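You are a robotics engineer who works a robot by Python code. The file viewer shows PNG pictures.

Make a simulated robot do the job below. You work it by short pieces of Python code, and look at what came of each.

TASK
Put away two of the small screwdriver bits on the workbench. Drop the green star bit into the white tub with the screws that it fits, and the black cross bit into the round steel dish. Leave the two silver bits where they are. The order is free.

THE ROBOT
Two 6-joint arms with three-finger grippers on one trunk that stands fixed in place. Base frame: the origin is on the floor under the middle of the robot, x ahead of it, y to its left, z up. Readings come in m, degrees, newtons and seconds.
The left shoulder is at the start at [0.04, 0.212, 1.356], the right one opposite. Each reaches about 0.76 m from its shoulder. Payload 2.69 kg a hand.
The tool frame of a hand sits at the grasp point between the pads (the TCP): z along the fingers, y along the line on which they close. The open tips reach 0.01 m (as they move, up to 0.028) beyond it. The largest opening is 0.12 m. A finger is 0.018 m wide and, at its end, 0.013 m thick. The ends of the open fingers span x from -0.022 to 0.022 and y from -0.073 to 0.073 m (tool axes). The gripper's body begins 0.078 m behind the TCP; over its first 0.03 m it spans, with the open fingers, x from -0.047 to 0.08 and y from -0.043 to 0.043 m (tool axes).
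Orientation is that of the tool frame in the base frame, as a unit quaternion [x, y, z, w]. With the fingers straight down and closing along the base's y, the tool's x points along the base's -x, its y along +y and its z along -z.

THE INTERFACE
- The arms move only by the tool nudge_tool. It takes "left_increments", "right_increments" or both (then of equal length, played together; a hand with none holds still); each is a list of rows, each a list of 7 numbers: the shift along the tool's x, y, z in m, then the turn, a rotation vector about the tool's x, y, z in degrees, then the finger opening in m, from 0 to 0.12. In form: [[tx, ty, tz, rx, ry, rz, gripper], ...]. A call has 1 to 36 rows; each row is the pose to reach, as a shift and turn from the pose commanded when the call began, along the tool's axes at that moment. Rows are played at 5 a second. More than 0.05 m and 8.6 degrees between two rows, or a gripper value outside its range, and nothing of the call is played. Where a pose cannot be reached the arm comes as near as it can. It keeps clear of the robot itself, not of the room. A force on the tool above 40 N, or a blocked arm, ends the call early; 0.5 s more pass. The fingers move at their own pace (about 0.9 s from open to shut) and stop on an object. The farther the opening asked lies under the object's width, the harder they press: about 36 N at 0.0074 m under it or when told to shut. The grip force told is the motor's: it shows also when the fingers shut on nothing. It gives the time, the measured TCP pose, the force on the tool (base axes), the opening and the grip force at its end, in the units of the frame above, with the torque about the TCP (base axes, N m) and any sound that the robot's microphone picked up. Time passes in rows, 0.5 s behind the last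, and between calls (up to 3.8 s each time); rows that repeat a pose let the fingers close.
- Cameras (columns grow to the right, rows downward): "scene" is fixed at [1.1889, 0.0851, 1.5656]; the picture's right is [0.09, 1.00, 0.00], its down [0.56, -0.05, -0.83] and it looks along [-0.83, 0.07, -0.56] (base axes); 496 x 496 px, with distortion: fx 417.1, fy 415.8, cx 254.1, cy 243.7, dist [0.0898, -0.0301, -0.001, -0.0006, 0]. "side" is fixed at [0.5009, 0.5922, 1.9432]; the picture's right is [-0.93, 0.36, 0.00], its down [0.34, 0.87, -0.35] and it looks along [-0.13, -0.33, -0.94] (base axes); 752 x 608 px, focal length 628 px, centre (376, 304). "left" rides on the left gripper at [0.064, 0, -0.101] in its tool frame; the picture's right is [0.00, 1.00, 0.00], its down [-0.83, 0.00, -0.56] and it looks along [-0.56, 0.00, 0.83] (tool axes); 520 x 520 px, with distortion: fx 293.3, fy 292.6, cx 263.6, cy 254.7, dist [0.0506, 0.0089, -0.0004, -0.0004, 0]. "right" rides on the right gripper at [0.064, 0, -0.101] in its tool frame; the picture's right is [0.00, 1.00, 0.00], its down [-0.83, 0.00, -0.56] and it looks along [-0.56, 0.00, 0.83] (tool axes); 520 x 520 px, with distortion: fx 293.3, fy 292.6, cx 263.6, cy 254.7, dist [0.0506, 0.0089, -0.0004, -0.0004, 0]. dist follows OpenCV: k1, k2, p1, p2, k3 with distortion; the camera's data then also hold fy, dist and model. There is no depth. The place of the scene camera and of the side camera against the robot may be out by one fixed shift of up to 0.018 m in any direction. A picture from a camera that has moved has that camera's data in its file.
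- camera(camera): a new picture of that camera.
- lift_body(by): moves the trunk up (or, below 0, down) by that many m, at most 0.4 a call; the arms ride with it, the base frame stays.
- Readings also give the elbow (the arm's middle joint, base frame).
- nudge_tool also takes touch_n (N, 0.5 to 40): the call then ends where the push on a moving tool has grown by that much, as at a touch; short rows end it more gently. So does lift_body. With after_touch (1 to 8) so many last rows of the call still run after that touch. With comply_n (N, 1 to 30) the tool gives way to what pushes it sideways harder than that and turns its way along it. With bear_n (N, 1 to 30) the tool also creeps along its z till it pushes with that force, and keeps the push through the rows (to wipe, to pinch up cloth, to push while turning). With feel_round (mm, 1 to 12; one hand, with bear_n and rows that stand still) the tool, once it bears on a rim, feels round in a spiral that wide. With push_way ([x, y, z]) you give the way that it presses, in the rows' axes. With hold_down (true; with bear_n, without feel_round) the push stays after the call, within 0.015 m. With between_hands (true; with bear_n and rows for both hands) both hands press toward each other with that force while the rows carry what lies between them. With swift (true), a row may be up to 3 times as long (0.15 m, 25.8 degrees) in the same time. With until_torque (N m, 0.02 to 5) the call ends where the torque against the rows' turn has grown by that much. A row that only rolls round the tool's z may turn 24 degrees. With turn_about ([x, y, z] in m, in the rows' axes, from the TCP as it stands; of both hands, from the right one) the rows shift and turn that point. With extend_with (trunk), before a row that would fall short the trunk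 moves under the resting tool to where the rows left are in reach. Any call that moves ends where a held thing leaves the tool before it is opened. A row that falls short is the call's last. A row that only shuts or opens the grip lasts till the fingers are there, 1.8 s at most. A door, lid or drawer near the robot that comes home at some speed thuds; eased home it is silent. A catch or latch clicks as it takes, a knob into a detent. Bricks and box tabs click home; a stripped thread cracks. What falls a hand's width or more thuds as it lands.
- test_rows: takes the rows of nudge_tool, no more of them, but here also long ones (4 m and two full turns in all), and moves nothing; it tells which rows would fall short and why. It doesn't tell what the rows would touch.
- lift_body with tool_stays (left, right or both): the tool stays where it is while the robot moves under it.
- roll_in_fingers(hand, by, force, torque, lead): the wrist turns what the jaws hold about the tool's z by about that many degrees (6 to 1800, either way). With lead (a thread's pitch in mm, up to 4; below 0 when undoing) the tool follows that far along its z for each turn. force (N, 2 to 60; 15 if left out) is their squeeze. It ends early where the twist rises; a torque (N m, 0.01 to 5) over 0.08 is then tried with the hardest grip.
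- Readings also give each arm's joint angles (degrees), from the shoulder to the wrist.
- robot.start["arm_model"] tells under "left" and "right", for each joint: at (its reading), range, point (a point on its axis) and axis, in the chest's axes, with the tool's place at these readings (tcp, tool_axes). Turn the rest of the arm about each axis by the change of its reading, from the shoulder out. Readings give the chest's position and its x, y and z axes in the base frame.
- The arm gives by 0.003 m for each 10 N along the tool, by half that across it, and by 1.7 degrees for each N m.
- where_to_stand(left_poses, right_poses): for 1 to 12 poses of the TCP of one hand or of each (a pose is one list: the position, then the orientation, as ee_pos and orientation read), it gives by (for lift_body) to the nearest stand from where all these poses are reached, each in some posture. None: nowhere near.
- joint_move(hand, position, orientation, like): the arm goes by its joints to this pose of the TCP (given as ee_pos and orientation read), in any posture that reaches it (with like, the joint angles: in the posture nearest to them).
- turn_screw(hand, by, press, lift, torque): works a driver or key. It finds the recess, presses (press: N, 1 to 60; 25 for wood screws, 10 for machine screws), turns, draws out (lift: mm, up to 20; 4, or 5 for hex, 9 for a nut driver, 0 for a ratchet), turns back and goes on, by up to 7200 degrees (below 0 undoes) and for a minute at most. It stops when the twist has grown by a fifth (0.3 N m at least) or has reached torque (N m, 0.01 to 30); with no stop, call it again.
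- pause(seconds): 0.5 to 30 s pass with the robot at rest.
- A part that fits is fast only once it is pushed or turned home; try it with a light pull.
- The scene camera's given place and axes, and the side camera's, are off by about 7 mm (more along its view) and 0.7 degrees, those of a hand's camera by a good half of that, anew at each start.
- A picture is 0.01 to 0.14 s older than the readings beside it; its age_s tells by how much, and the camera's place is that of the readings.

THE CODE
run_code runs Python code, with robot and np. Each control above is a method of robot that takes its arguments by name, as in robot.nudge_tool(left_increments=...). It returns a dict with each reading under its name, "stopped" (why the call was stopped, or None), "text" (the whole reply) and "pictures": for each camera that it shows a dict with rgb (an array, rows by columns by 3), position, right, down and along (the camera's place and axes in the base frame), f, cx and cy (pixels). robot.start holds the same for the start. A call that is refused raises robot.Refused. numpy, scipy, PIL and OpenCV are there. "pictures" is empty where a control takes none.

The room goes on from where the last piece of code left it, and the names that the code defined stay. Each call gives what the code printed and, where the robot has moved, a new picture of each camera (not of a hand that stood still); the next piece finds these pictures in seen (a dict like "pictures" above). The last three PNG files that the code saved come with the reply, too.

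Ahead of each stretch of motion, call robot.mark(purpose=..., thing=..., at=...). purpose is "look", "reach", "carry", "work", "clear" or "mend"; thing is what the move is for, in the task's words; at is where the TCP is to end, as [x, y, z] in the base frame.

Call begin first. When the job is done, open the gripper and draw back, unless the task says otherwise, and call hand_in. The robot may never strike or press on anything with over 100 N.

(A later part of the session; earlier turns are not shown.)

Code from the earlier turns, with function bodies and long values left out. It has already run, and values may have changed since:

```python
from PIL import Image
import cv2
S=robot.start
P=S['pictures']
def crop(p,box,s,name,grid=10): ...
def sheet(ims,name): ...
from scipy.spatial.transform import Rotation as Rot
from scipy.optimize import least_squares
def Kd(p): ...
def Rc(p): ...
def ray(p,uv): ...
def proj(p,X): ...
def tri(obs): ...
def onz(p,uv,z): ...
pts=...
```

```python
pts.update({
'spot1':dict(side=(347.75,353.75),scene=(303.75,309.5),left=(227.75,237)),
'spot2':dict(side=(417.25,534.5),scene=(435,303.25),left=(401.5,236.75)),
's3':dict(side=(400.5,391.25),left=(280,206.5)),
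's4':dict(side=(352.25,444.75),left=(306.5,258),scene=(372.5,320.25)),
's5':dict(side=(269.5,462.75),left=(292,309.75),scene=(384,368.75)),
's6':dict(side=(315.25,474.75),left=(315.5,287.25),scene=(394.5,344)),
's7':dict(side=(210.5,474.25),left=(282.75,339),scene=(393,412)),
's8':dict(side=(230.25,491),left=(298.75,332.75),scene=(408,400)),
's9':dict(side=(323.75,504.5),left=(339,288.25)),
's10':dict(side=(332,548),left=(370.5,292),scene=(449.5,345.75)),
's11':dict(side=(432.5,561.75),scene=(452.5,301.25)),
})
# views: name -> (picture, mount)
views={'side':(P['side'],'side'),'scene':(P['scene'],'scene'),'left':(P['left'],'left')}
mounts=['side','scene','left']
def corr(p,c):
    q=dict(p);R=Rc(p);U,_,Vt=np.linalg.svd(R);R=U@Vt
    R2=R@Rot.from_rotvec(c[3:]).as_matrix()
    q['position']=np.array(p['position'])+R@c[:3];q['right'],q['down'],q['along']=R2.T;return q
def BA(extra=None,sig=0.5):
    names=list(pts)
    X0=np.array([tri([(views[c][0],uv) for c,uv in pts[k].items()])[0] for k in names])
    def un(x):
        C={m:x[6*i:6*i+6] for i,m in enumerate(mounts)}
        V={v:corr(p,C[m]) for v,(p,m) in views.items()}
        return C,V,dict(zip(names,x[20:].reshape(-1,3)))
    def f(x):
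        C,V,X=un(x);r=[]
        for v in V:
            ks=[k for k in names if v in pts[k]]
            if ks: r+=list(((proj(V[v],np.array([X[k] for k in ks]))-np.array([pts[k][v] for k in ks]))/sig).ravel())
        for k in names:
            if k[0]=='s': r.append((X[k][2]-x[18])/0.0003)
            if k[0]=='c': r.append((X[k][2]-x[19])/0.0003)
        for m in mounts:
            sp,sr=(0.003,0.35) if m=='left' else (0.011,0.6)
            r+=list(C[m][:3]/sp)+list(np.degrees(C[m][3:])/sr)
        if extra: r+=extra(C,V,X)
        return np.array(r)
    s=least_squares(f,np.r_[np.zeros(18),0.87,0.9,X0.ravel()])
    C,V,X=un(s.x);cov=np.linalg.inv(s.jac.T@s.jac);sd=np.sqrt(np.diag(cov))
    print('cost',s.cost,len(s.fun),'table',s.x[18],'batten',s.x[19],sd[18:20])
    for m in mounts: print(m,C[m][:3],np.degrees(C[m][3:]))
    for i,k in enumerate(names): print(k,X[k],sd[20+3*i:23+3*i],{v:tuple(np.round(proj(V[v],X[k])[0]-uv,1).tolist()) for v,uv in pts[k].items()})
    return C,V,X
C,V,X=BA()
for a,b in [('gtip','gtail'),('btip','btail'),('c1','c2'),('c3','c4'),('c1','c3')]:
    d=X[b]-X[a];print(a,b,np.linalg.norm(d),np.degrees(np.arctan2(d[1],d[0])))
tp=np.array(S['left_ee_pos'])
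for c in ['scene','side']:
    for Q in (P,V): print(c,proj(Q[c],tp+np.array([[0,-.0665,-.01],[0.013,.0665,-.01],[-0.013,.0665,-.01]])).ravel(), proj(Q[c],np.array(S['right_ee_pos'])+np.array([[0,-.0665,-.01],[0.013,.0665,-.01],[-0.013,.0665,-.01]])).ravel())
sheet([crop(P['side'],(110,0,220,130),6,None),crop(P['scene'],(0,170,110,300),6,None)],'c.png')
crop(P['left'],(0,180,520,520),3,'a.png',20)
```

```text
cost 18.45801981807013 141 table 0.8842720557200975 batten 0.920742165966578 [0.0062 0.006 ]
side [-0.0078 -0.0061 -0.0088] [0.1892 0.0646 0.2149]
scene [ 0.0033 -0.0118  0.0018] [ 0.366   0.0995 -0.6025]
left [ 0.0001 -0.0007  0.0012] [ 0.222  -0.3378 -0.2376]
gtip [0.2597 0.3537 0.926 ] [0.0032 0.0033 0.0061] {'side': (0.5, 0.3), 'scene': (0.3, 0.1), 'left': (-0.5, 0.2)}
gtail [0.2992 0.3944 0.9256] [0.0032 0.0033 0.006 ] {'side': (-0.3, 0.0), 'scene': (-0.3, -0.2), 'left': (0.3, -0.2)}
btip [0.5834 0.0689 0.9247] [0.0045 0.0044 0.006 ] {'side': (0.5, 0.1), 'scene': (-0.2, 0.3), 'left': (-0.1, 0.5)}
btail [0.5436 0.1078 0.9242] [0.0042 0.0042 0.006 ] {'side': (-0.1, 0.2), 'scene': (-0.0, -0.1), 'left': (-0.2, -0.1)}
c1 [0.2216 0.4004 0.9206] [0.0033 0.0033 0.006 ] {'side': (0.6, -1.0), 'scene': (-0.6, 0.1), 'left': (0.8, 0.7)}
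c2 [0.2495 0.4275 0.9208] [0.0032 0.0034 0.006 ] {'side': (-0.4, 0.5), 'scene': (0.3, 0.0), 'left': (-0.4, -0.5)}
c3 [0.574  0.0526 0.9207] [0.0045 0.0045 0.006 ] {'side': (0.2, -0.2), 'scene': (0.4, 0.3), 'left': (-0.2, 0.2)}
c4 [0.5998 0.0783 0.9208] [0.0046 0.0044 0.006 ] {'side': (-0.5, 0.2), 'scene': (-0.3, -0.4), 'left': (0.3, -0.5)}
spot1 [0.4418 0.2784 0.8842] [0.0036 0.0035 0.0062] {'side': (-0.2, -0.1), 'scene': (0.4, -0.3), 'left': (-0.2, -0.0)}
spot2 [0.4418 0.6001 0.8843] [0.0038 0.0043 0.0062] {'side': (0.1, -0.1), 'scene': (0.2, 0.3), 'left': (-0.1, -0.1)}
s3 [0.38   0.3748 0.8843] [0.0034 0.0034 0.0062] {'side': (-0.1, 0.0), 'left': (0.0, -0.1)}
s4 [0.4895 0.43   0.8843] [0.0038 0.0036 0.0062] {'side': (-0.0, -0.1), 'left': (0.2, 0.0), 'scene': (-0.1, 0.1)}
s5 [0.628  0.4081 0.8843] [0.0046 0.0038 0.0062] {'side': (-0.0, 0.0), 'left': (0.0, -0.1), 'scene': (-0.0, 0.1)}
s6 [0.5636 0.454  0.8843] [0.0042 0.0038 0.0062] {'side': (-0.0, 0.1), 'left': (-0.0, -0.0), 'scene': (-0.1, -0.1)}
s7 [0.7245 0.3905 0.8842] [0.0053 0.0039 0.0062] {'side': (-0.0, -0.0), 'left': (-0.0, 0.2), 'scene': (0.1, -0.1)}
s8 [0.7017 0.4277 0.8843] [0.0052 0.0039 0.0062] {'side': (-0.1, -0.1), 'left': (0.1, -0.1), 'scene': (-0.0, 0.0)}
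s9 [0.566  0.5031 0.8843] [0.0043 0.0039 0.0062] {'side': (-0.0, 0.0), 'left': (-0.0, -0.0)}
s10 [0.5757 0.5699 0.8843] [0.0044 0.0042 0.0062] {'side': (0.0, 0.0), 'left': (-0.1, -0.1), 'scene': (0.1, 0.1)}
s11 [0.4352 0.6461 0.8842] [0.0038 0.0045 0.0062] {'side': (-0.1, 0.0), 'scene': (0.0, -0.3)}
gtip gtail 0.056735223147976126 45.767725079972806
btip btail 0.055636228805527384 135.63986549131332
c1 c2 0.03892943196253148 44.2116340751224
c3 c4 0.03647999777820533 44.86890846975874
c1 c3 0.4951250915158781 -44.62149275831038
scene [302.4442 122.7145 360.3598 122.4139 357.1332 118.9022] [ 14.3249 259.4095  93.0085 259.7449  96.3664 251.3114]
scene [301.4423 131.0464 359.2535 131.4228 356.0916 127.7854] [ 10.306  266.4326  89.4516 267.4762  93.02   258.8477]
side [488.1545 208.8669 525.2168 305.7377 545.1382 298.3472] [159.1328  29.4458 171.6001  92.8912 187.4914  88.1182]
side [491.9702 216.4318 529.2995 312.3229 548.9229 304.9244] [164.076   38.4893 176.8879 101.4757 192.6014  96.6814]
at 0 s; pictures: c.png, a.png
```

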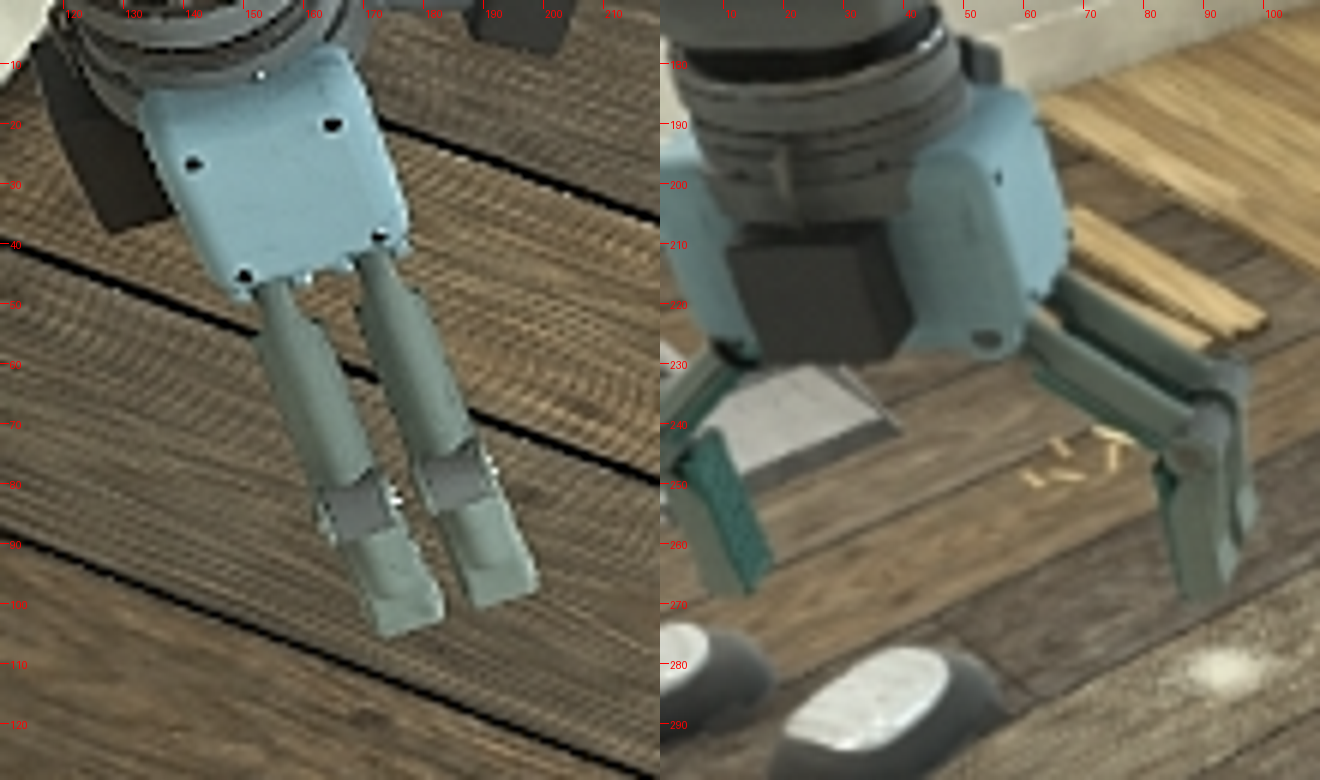

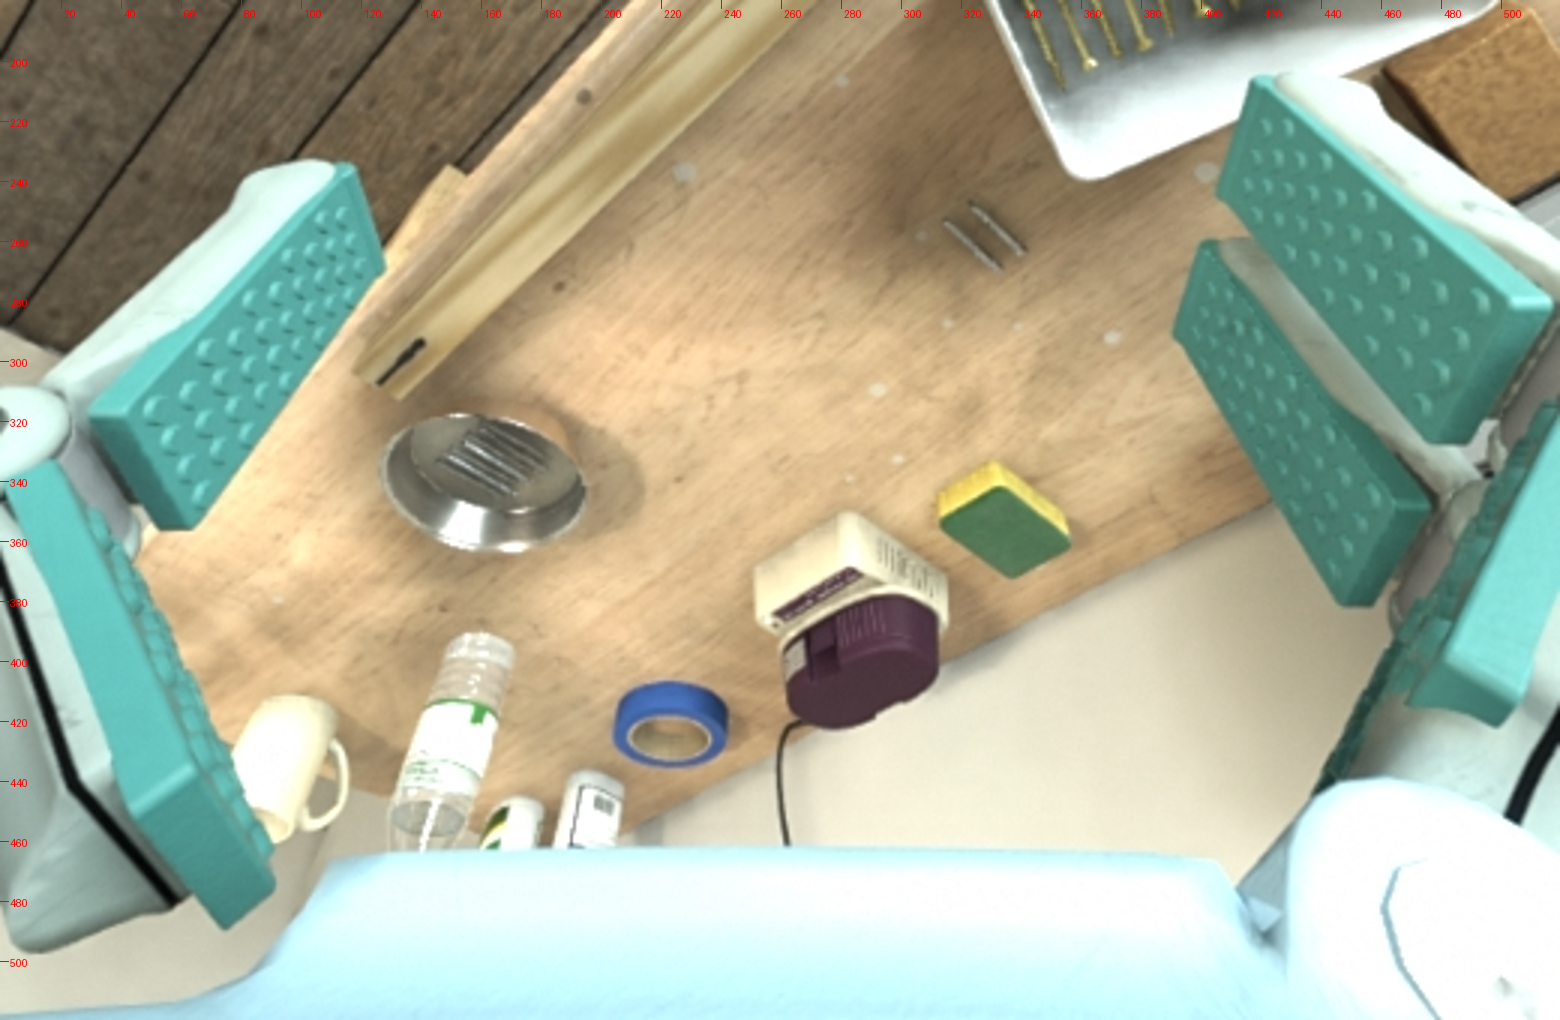

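```python
from PIL import ImageDraw
for o in [dict(side=(469.5,393),scene=(356,244),left=(331.5,167)),dict(side=(569,471.5),scene=(403,223),left=(493,85.5)),dict(side=(522,537),scene=(441,243.5),left=(500.5,178)),dict(side=(420.5,455.5),scene=(392,266),left=(359,238.5))]:
    print('tub',*tri([(V[c],uv) for c,uv in o.items()]))
# dish rim: fit circle
rim={'side':[(130+x/6-.5,230+y/6-.5) for x,y in [(76,545),(350,282),(585,490),(310,753),(130,385),(530,352),(500,668),(150,695)]],
'scene':[(180+x/4-.5,160+y/4-.5) for x,y in [(105,925),(270,787),(424,912),(260,1060),(150,830),(385,835),(380,1012),(145,1015)]],
'left':[(100+x/4-.5,190+y/4-.5) for x,y in [(110,590),(220,512),(382,612),(275,694),(170,672),(330,542)]]}
def fr(x):
    return [np.linalg.norm(onz(V[c],uv,x[2])[:2]-x[:2])-x[3] for c in rim for uv in rim[c]]
s=least_squares(fr,[.65,.14,.92,.07]);print('dish',s.x,np.abs(s.fun).max());dish=s.x
print('bottle base',tri([(V['side'],(38,343)),(V['left'],(160,400))]))
print('vice top',tri([(V['side'],(688,418)),(V['scene'],(382,182))]))
R0=Rot.from_quat([0,1,0,0])
def ori(yaw,lean=0,leandir=0):
    # fingers lean toward leandir (deg, base)
    a=np.radians(leandir);ax=np.array([np.sin(a),-np.cos(a),0])
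    return Rot.from_rotvec(ax*np.radians(lean))*Rot.from_euler('z',yaw,degrees=True)*R0
def pose(p,R): return [float(v) for v in list(p)+list(R.as_quat())]
G=[0.2795,0.374,0.95];B=[0.5635,0.0884,0.95]
for nm,ps in dict(g=[pose(G,ori(45.8))],b=[pose(B,ori(-44.4))],b3=[pose(B,ori(-44.4,3,-13))],b6=[pose(B,ori(-44.4,6,-13))],b10x=[pose(B,ori(-44.4,10,45.6))],b15x=[pose(B,ori(-44.4,15,45.6))],d=[pose([dish[0],dish[1],0.95],ori(-44.4,25,0))],d30=[pose([dish[0],dish[1],0.95],ori(-44.4,30,0))]).items():
    print(nm,robot.where_to_stand(left_poses=ps)['text'])
```

```text
tub [0.288  0.4364 0.9655] [array([0.7, 1.8]), array([-0.7, -0.3]), array([-0.9,  0.7])]
tub [0.1985 0.5994 0.9703] [array([-0.5,  0.2]), array([ 0.7, -0.4]), array([-1.9, -0.9])]
tub [0.3047 0.658  0.9678] [array([-0., -0.]), array([ 0.5, -0.2]), array([-1.1, -0.3])]
tub [0.3972 0.4942 0.9687] [array([ 0.6, -1.3]), array([0.1, 0.6]), array([0.9, 0.6])]
dish [0.6844 0.1209 0.9245 0.073 ] 0.0016647424933826094
bottle base (array([0.941 , 0.0666, 0.903 ]), [array([-0.5, -1.7]), array([ 1.2, -0.4])])
vice top (array([0.006 , 0.5951, 1.0059]), [array([-0.1,  1. ]), array([-0.4, -0.2])])
g by: 0.0
b by: None
b3 by: None
b6 by: None
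b10x by: None
b15x by: None
d by: None
d30 by: None
at 0 s; pictures: scene, side
```

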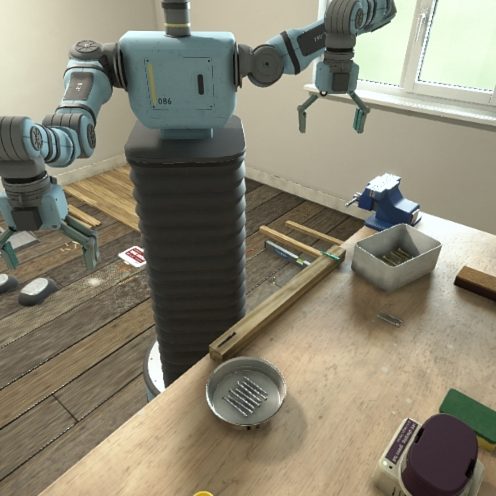

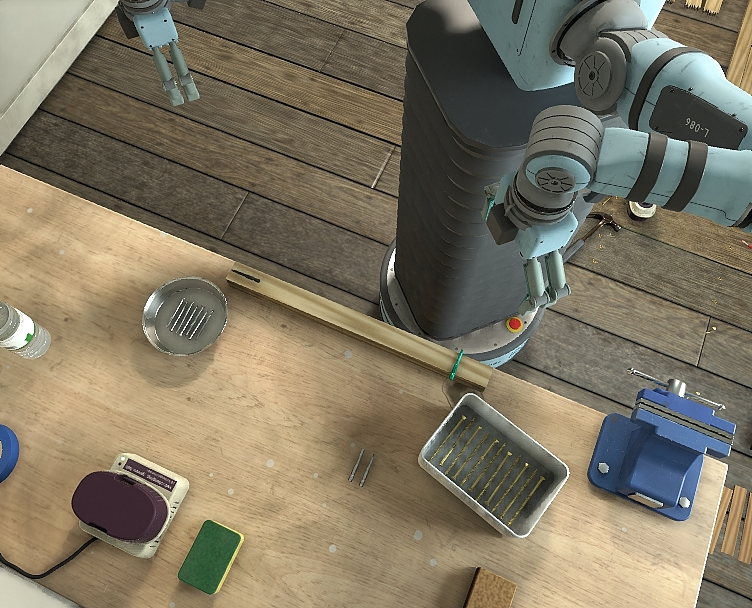

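```python
AM=S['arm_model']
def fk(h,q,chest):
    m=AM[h];T=np.eye(4)
    for i in range(7):
        ax=np.array(m['axis'][i]);n=np.linalg.norm(ax)
        if n<.5: continue
        R=Rot.from_rotvec(ax/n*np.radians(q[i]-m['at'][i])).as_matrix();p=np.array(m['point'][i])
        A=np.eye(4);A[:3,:3]=R;A[:3,3]=p-R@p;T=T@A
    return T[:3,:3]@m['tcp']+T[:3,3]+chest,Rot.from_matrix(T[:3,:3]@np.array(m['tool_axes']).T)
def ik(h,p,R,chest,q0):
    idx=[0,1,3,4,5,6];rg=np.array(AM[h]['range'])[idx]
    def f(x):
        q=np.zeros(7);q[idx]=x;a,b=fk(h,q,chest);return np.r_[a-p,0.2*(b*R.inv()).as_rotvec()]*1000
    s=least_squares(f,np.clip(np.array(q0)[idx],rg[:,0]+.01,rg[:,1]-.01),bounds=(rg[:,0],rg[:,1]))
    q=np.zeros(7);q[idx]=s.x;return np.round(q,1),round(float(np.linalg.norm(s.fun)),1)
CH=np.array(S['chest position']);Q0=S['left_joint angles']
def wd(p,R): 
    w=np.array(p)-R.apply([0,0,0.2204]);return round(float(np.linalg.norm(w[:2]-[0.0395,0.2112])),3)
for ld in (-44.4,-13,15,45.6):
  for l in (8,12,16,20,25,30,35):
    R=ori(-44.4,l,ld)
    print('B',ld,l,wd(B,R),robot.where_to_stand(left_poses=[pose(B,R)])['text'],ik('left',np.array(B),R,CH-[0,0,.19],Q0))
D=[dish[0],dish[1],0.95]
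for l in (35,40,45,50,55):
    R=ori(-44.4,l,-8);print('D',l,wd(D,R),robot.where_to_stand(left_poses=[pose(D,R)])['text'],ik('left',np.array(D),R,CH-[0,0,.19],Q0))
```

```text
B -44.4 8 0.512 by: None (array([  65.2,   -9.6,    0. ,   57.8, -164. ,  115. , -172. ]), 142.0)
B -44.4 12 0.5 by: -0.2 (array([  62.4,   -9.4,    0. ,   63.8, -164. ,  115. , -172. ]), 140.3)
B -44.4 16 0.487 by: -0.2 (array([  59.7,   -9.2,    0. ,   69.6, -164. ,  115. , -172. ]), 138.9)
B -44.4 20 0.475 by: -0.2 (array([  54.2,   -5.9,    0. ,   80.5, -157.2,  115. , -172. ]), 137.1)
B -44.4 25 0.461 by: -0.2 (array([  50.1,   -3. ,    0. ,   89.2, -151.5,  115. , -172. ]), 134.1)
B -44.4 30 0.448 by: -0.2 (array([  47.5,   -1.3,    0. ,   94.6, -148.5,  114.1, -172. ]), 131.5)
B -44.4 35 0.435 by: -0.2 (array([  44.8,    0.2,    0. ,   98.6, -146.4,  111.2, -172. ]), 129.3)
B -13 8 0.508 by: -0.2 (array([ -43.9,  147. ,    0. ,  111.9, -108.9,  -19.2, -141. ]), 213.7)
B -13 12 0.492 by: -0.2 (array([  62.9,   -9. ,    0. ,   63.2, -164. ,  115. , -172. ]), 150.4)
B -13 16 0.477 by: -0.2 (array([  60.1,   -8.7,    0. ,   69.2, -164. ,  115. , -172. ]), 152.3)
B -13 20 0.463 by: -0.2 (array([  57.4,   -8.3,    0. ,   75.1, -164. ,  115. , -172. ]), 154.3)
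B -13 25 0.445 by: -0.2 (array([  54.3,   -7.8,    0. ,   81.9, -164. ,  115. , -172. ]), 157.1)
B -13 30 0.428 by: -0.2 (array([  51.5,   -7.2,    0. ,   87.7, -164. ,  114.3, -172. ]), 160.3)
B -13 35 0.412 by: -0.2 (array([  47.3,   -4.8,    0. ,   95.8, -160.6,  112.8, -172. ]), 163.5)
B 15 8 0.511 by: None (array([ -43.1,  147. ,    0. ,  113. , -106. ,  -16.9, -145.3]), 220.3)
B 15 12 0.498 by: -0.2 (array([ -43.1,  147. ,    0. ,  114.5,  -93.4,  -16.6, -159.8]), 217.4)
B 15 16 0.486 by: -0.2 (array([ -43.2,  147. ,    0. ,  115.6,  -82.9,  -17.1, -172. ]), 214.7)
B 15 20 0.473 by: -0.2 (array([  61. ,   -8.1,    0. ,   67.7, -164. ,  115. , -172. ]), 171.5)
B 15 25 0.458 by: None (array([  58.1,   -7.4,    0. ,   74. , -164. ,  115. , -172. ]), 179.2)
B 15 30 0.444 by: None (array([  55.2,   -6.7,    0. ,   80.4, -164. ,  115. , -172. ]), 187.3)
B 15 35 0.431 by: None (array([  52.4,   -5.9,    0. ,   86.4, -164. ,  115. , -172. ]), 195.5)
B 45.6 8 0.523 by: None (array([ -42.4,  147. ,    0. ,  113.4, -108.9,  -15. , -142.7]), 229.4)
B 45.6 12 0.516 by: None (array([ -42. ,  147. ,    0. ,  115.1,  -95. ,  -13.5, -158.8]), 230.9)
B 45.6 16 0.509 by: None (array([ -41.7,  147. ,    0. ,  116.2,  -83.7,  -12.9, -172. ]), 232.6)
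B 45.6 20 0.503 by: None (array([ -41.4,  147. ,    0. ,  115.7,  -84.7,  -12.3, -172. ]), 234.8)
B 45.6 25 0.496 by: None (array([ -40.9,  147. ,    0. ,  115.1,  -86. ,  -11.5, -172. ]), 238.3)
B 45.6 30 0.49 by: None (array([ -40.4,  147. ,    0. ,  114.5,  -87.4,  -10.8, -172. ]), 242.7)
B 45.6 35 0.485 by: None (array([ -33.2,  147. ,    0. ,  122.3, -164. ,    7.4,  -97.1]), 250.8)
D 35 0.525 by: None (array([  60.6,   -3.1,    0. ,   60.8, -164. ,   86.8, -172. ]), 188.9)
D 40 0.51 by: None (array([  57.8,   -2.6,    0. ,   65.2, -164. ,   84.7, -172. ]), 190.7)
D 45 0.495 by: -0.2 (array([  54.8,   -2.1,    0. ,   69.5, -164. ,   82.2, -172. ]), 192.7)
D 50 0.482 by: -0.2 (array([  51.9,   -1.6,    0. ,   73.4, -164. ,   79.3, -172. ]), 194.9)
D 55 0.471 by: -0.3 (array([  49. ,   -1.1,    0. ,   76.9, -164. ,   76. , -172. ]), 197.3)
at 0 s; pictures: scene, side
```

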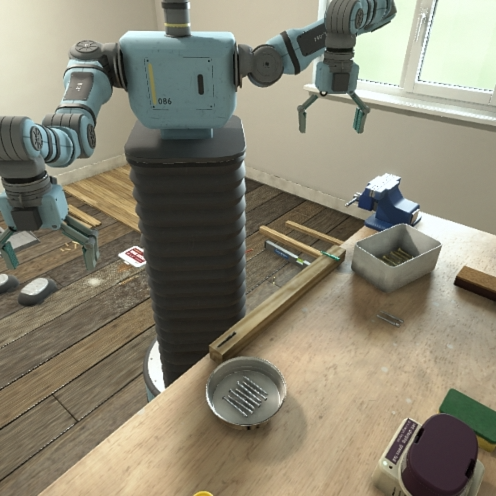

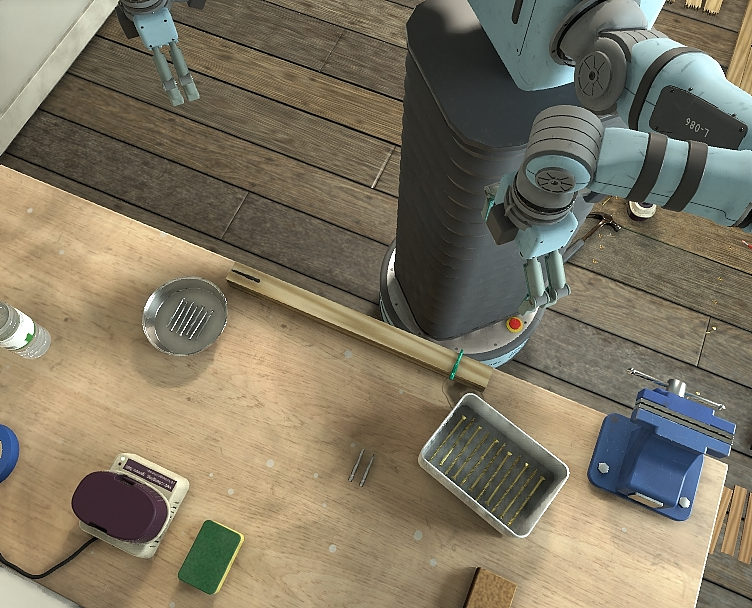

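```python
print(robot.test_rows(right_increments=[[-d,0,0,0,0,0,0.12] for d in (0.003,0.006,0.01,0.014,0.018,0.022,0.03)])['text'])
rng=np.random.default_rng(0)
def allik(h,p,R,chest,n=24):
    rg=np.array(AM[h]['range']);out=[]
    for i in range(n):
        q,e=ik(h,np.array(p),R,chest,rng.uniform(rg[:,0],rg[:,1]))
        if e<1 and not any(np.abs(q-o).max()<2 for o in out): out.append(q)
    return out
TUB=np.array([0.297,0.547,0.97])
for dz in (0,.19):
    print('trunk',dz)
    for nm,p,R in [('G',G,ori(45.8)),('Gup',[G[0],G[1],1.04],ori(45.8)),('T',TUB,ori(45.8)),('T120',TUB,ori(119))]:
        print(nm,allik('left',p,R,CH-[0,0,dz]))
for nm,p,R in [('B',B,ori(-44.4,8,-13)),('B180',B,ori(135.6,8,-13)),('B4',B,ori(-44.4,5,-13)),('D',D,ori(-10,45,-8)),('D180',D,ori(170,45,-8))]:
    print(nm,allik('left',p,R,CH-[0,0,.19]))
```

```text
right hand would fall short: row 7 (row 7: the arm is stretched; short by 0.007 m and 0.0 degrees; no clear posture reaches the last pose from here; it does with the tool turned by [0.0, -15.0, 0.0] degrees about the base axes; with extend_with the robot looks for a place from which the rows are in reach)
trunk 0
G [array([  -6.3,   45.9,    0. ,  112.7, -133.6,   99.5, -117.9]), array([ -6.3,  45.9,   0. , 112.7,  46.4, -99.5,  62.1])]
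Gup [array([  -1.6,   61.5,    0. ,  123.3, -115.2,  103.7, -104.4]), array([-41.6, 118.4,   0. , 123.3,  84.2, -41.4,  92.7]), array([-41.6, 118.4,   0. , 123.3, -95.8,  41.4, -87.3]), array([  -1.7,   61.6,    0. ,  123.3,   64.8, -103.7,   75.6])]
T [array([  1.5,  62.9,   0. ,  76.2,  63.3, -85.2,  33.5]), array([   1.5,   62.9,    0. ,   76.1, -116.8,   85.2, -146.6])]
T120 [array([  1.5,  62.9,   0. ,  76.2,  63.3, -85.2, 106.7]), array([   1.5,   62.9,    0. ,   76.1, -116.7,   85.2,  -73.4])]
trunk 0.19
G [array([ 13.4,  72.7,   0. , 127.2, -95.6, 111.1, -95.9]), array([  13.4,   72.7,    0. ,  127.3,   84.5, -111. ,   84.1]), array([-11. , 107.3,   0. , 127.3,  97.1, -70.8,  83.5])]
Gup [array([  1.6, 118.4,   0. , 123.3, 115.2, -76.3,  75.6]), array([   1.6,  118.4,    0. ,  123.3,  -64.9,   76.3, -104.4])]
T []
T120 []
B [array([  67.7,  -14.3,    0. ,   49.1,   -5.7, -109.3,  -33.8])]
B180 [array([  67.7,  -14.3,    0. ,   49.1,   -5.7, -109.3,  146.2])]
B4 [array([  71.9,  -13.9,    0. ,   40.2,   -4.5, -107.6,  -32.9])]
D [array([ 58.4,  -8.7,   0. ,  54.6,  -3. , -68.2,  -4.5])]
D180 []
at 0 s; pictures: scene, side
```

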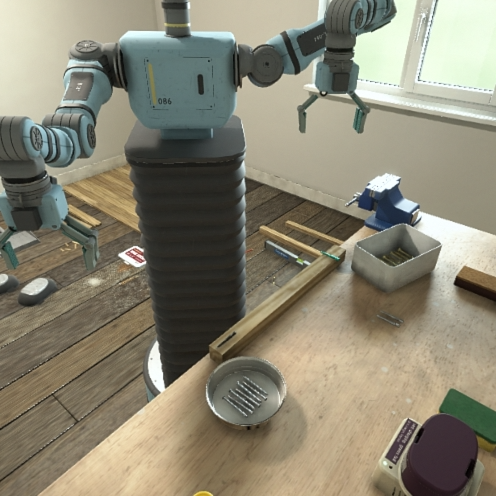

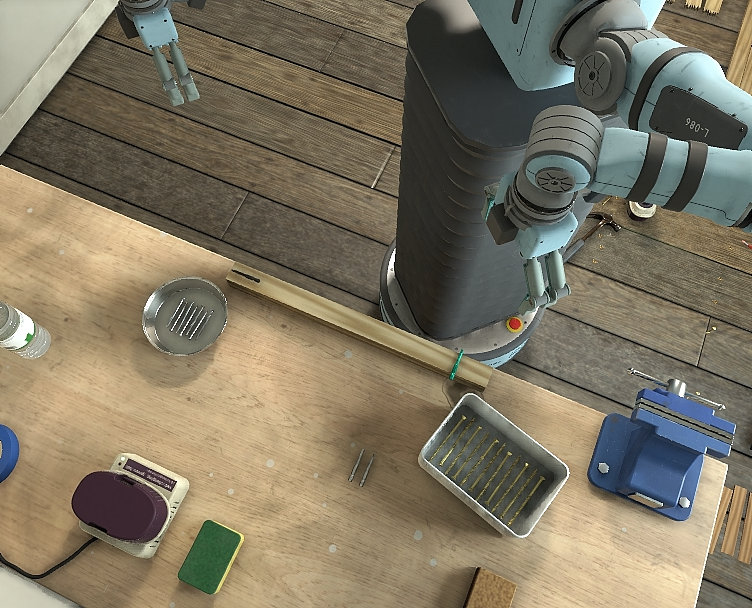

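```python
def show(qa,qb,ch):
    pa=fk('left',qa,ch)[0];pb=fk('left',qb,ch)[0];d=pb-pa
    for t in np.linspace(0,1,11):
        p,R=fk('left',np.array(qa)*(1-t)+np.array(qb)*t,ch)
        u=np.clip((p-pa)@d/(d@d),0,1);print('  ',p,R.apply([0,0,1]),round(np.linalg.norm(p-pa-u*d),3))
for dz in (.12,.16,.19):
    ch=CH-[0,0,dz]
    print(dz,'T lower',ik('left',TUB,ori(45.8),ch,[20,63,0,76,70,-100,40]),'T upper',ik('left',TUB,ori(45.8),ch,[-30,117,0,76,-90,60,-130]))
ch=CH-[0,0,.17]
print('A');show(Q0,[-1.7,61.6,0,123.3,64.8,-103.7,75.6],CH)
qT=ik('left',TUB+[0,0,.09],ori(45.8),ch,[-30,117,0,76,-90,60,-130]);qB=ik('left',np.array(B)+[-.03,0,.09],ori(-44.4,10,-13),ch,[70,-14,0,45,-5,-107,-33]);print(qT,qB)
print('B');show(qT[0],qB[0],ch)
q=Q0
for p,y in [([.2322,.3482,1.09],0),([.27,.37,1.03],45.8),(G,45.8),([.28,.38,1.03],45.8),([.29,.46,1.05],45.8),([.297,.547,1.03],45.8),(TUB,45.8),(TUB-[0,0,.02],45.8)]:
    q,e=ik('left',np.array(p),ori(y),ch,q);print(p,q,e)
```

```text
0.12 T lower (array([ -9.9,  90. ,   0. ,  86.3,  90.7, -80.6,  42. ]), 2.0) T upper (array([  -9.9,   90. ,    0. ,   86.3,  -89.3,   80.6, -138. ]), 2.0)
0.16 T lower (array([ -1.1,  90. ,   0. ,  86.1,  90.2, -89.8,  41.9]), 4.5) T upper (array([  -1.1,   90. ,    0. ,   86.1,  -89.8,   89.8, -138.1]), 4.5)
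0.19 T lower (array([  5.4,  90. ,   0. ,  86.1,  89.7, -96.2,  41.9]), 3.8) T upper (array([   5.5,   90. ,    0. ,   86.1,  -90.3,   96.2, -138.1]), 3.8)
A
   [0.2313 0.3479 1.2614] [ 0.0003  0.0001 -1.    ] 0.0
   [0.2635 0.2576 1.2688] [ 0.1023 -0.4472 -0.8886] 0.096
   [0.3021 0.1948 1.314 ] [ 0.237  -0.765  -0.5989] 0.177
   [0.3513 0.1775 1.3719] [ 0.424  -0.8719 -0.2449] 0.236
   [0.4075 0.2068 1.4122] [ 0.6472 -0.7615  0.0349] 0.271
   [0.4593 0.2681 1.4113] [ 0.8558 -0.5001  0.1323] 0.284
   [0.4913 0.337  1.3612] [ 0.9802 -0.1977  0.0111] 0.279
   [0.4899 0.3894 1.273 ] [ 0.9594  0.0366 -0.2797] 0.258
   [0.4492 0.4108 1.1719] [ 0.7669  0.1373 -0.627 ] 0.2
   [0.3742 0.4012 1.087 ] [ 0.4247  0.1048 -0.8992] 0.107
   [0.2794 0.3741 1.0398] [-0.0003  0.0004 -1.    ] 0.0
(array([   3.3,  103.4,    0. ,   84.1,  -77. ,   94.6, -140. ]), 0.0) (array([  78.3,  -14.8,    0. ,   42.9,   -3.7, -115. ,  -31.8]), 29.7)
B
   [0.2972 0.547  1.0602] [ 0.001   0.0001 -1.    ] 0.0
   [0.4013 0.5169 1.0613] [ 0.4995 -0.2544 -0.8281] 0.076
   [0.4877 0.5104 1.1108] [ 0.8498 -0.3318 -0.4096] 0.158
   [0.542  0.5369 1.1682] [ 0.9828 -0.1802  0.0402] 0.237
   [0.5713 0.5816 1.1936] [0.941  0.137  0.3093] 0.29
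   [0.5946 0.612  1.1701] [0.8307 0.473  0.2937] 0.312
   [0.6246 0.595  1.11  ] [0.7396 0.6723 0.0317] 0.314
   [0.6561 0.514  1.0448] [ 0.6792  0.6498 -0.3413] 0.296
   [0.6679 0.3784 1.0047] [ 0.5901  0.4344 -0.6805] 0.244
   [0.638  0.2208 1.0037] [ 0.4034  0.1558 -0.9017] 0.141
   [0.5597 0.082  1.0376] [ 0.112  -0.0217 -0.9935] 0.0
[0.2322, 0.3482, 1.09] [  17.4  114.2    0.   133.   -60.6   87.2 -141.5] 0.0
[0.27, 0.37, 1.03] [  2.5 109.    0.  128.  -73.3  80.5 -98.1] 0.0
[0.2795, 0.374, 0.95] [-16.  107.6   0.  127.2 -85.9  66.7 -95.4] 0.0
[0.28, 0.38, 1.03] [  -0.   111.1    0.   124.4  -72.4   78.2 -101.6] 0.0
[0.29, 0.46, 1.05] [  15.8   93.     0.   107.1  -82.3  104.2 -116.5] 0.0
[0.297, 0.547, 1.03] [   8.3   94.6    0.    86.1  -86.    98.6 -138.1] 0.0
[0.297 0.547 0.97 ] [   1.1   90.     0.    86.1  -90.    92.  -138.1] 4.5
[0.297 0.547 0.95 ] [  -3.3   90.     0.    86.1  -89.7   87.6 -138.1] 4.3
at 0 s; pictures: none, as the robot has not moved
```

```python
last=S
def cur(): return np.array(last['left_ee_pos']),Rot.from_quat(last['left_orientation'])
def rows_from(poses,ws):
    p0,R0_=cur()
    return [[float(v) for v in list(R0_.inv().apply(p-p0))+list((R0_.inv()*R).as_rotvec(degrees=True))+[w]] for (p,R),w in zip(poses,ws)]
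def ease(t): return t*t*(3-2*t)
def bez(c,t):
    c=[np.array(x,float) for x in c]
    while len(c)>1: c=[a*(1-t)+b*t for a,b in zip(c,c[1:])]
    return c[0]
def path(ctrl,R1,n,w0,w1,r0=0,r1=1):
    p0,Ra=cur();rv=(R1*Ra.inv()).as_rotvec();ps=[];ws=[]
    for i in range(1,n+1):
        t=ease(i/n);u=ease(float(np.clip((i/n-r0)/(r1-r0),0,1)))
        ps.append((bez([p0]+list(ctrl),t),Rot.from_rotvec(rv*u)*Ra));ws.append(w0+(w1-w0)*min(1,i/(0.7*n)))
    return rows_from(ps,ws)
def rep(r):
    global last;last=r
    print({k:r[k] for k in r if k.startswith('left') or k in('stopped','time','chest position')})
    for l in r['text'].split('\n'):
        if not l.startswith(('left_','right_','chest','trunk','time')): print('   >',l)
    return r
robot.mark(purpose='reach',thing='green star bit',at=[0.282,0.377,0.949])
rep(robot.lift_body(by=-0.14))
L1=robot.camera(camera='left')['pictures']['left']
rows=path([[0.275,0.372,1.07],[0.282,0.377,0.99]],ori(45.8),10,0.12,0.03)
t=robot.test_rows(left_increments=rows);print(t['text'])
if 'short' not in t['text'] or 'no row' in t['text'].lower():
    r=rep(robot.nudge_tool(left_increments=rows))
```

```text
{'stopped': None, 'time': 2.3, 'left_ee_pos': [0.2317, 0.3486, 1.1217], 'left_orientation': [-0.001, 1.0, 0.0, 0.001], 'left_ft_force': [0.7, -0.3, -0.1], 'left_ft_torque': [0.0, 0.0, 0.0], 'left_width': 0.12, 'left_finger_force': 0.1, 'left_joint angles': [17.9, 114.6, 0.0, 132.9, -60.0, 87.5, -141.7], 'left_elbow': [0.0299, 0.4769, 1.3414], 'chest position': [-0.0008, -0.0005, 1.2151]}
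every row is in reach
{'stopped': None, 'time': 4.7, 'left_ee_pos': [0.2813, 0.3762, 0.9899], 'left_orientation': [-0.389, 0.921, 0.003, -0.001], 'left_ft_force': [-0.8, 0.3, -0.5], 'left_ft_torque': [-0.02, -0.02, -0.01], 'left_width': 0.0297, 'left_finger_force': 0.0, 'left_joint angles': [-14.2, 108.4, 0.0, 126.5, -83.8, 67.9, -96.6], 'left_elbow': [0.0883, 0.4901, 1.2974], "left joints allow a turn about the tool's z of": [70.0, -270.0], 'chest position': [-0.0004, -0.0008, 1.2152]}
   > left joints allow a turn about the tool's z of: [70.0, -270.0]
at 5 s; pictures: scene, right, left, side
```

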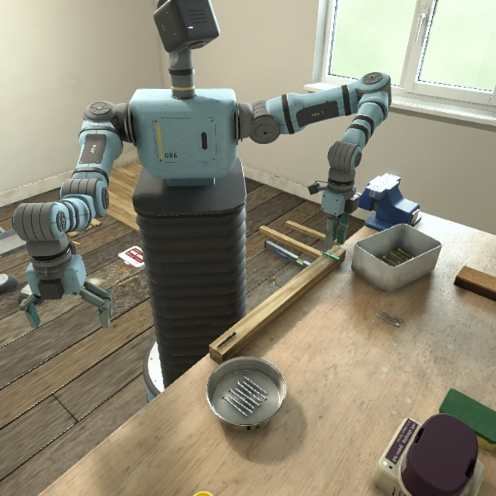

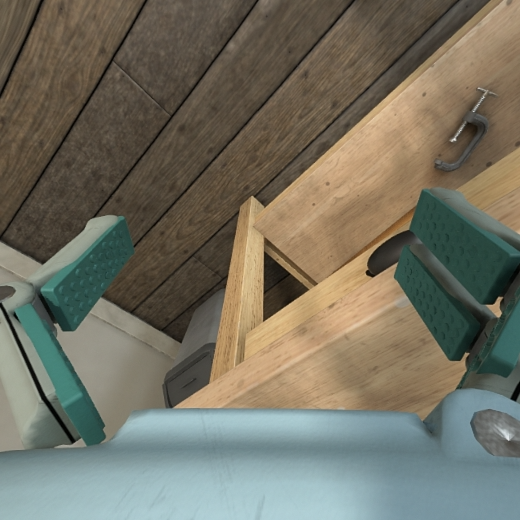

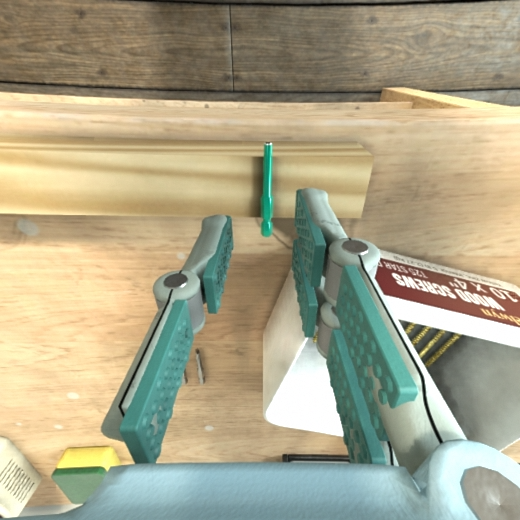

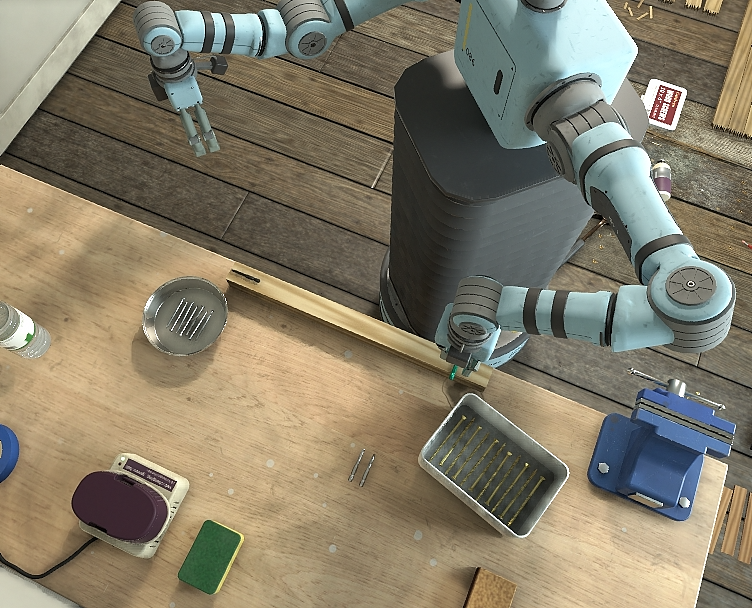

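```python
L2=seen['left']
def over(p,box,s,name,Xs,mount='left',grid=10):
    im=crop(p,box,s,None,grid);d=ImageDraw.Draw(im);q=corr(p,C[mount])
    for k,x in Xs.items():
        u,v=proj(q,x)[0];U=(u-box[0]+.5)*s;W=(v-box[1]+.5)*s
        if 0<U<im.width and 0<W<im.height and (x-q['position'])@q['along']>0: d.ellipse([U-2,W-2,U+2,W+2],outline=(0,0,255));d.text((U+5,W),k,fill=(0,0,255))
    if name: im.save(name)
    return im
over(L2,(190,125,390,325),6,'a.png',X)
over(L1,(0,60,520,460),3,'b.png',X,grid=20)
over(L2,(0,190,280,470),4,'c.png',X,grid=20)
```

```text
at 5 s; pictures: a.png, b.png, c.png
```

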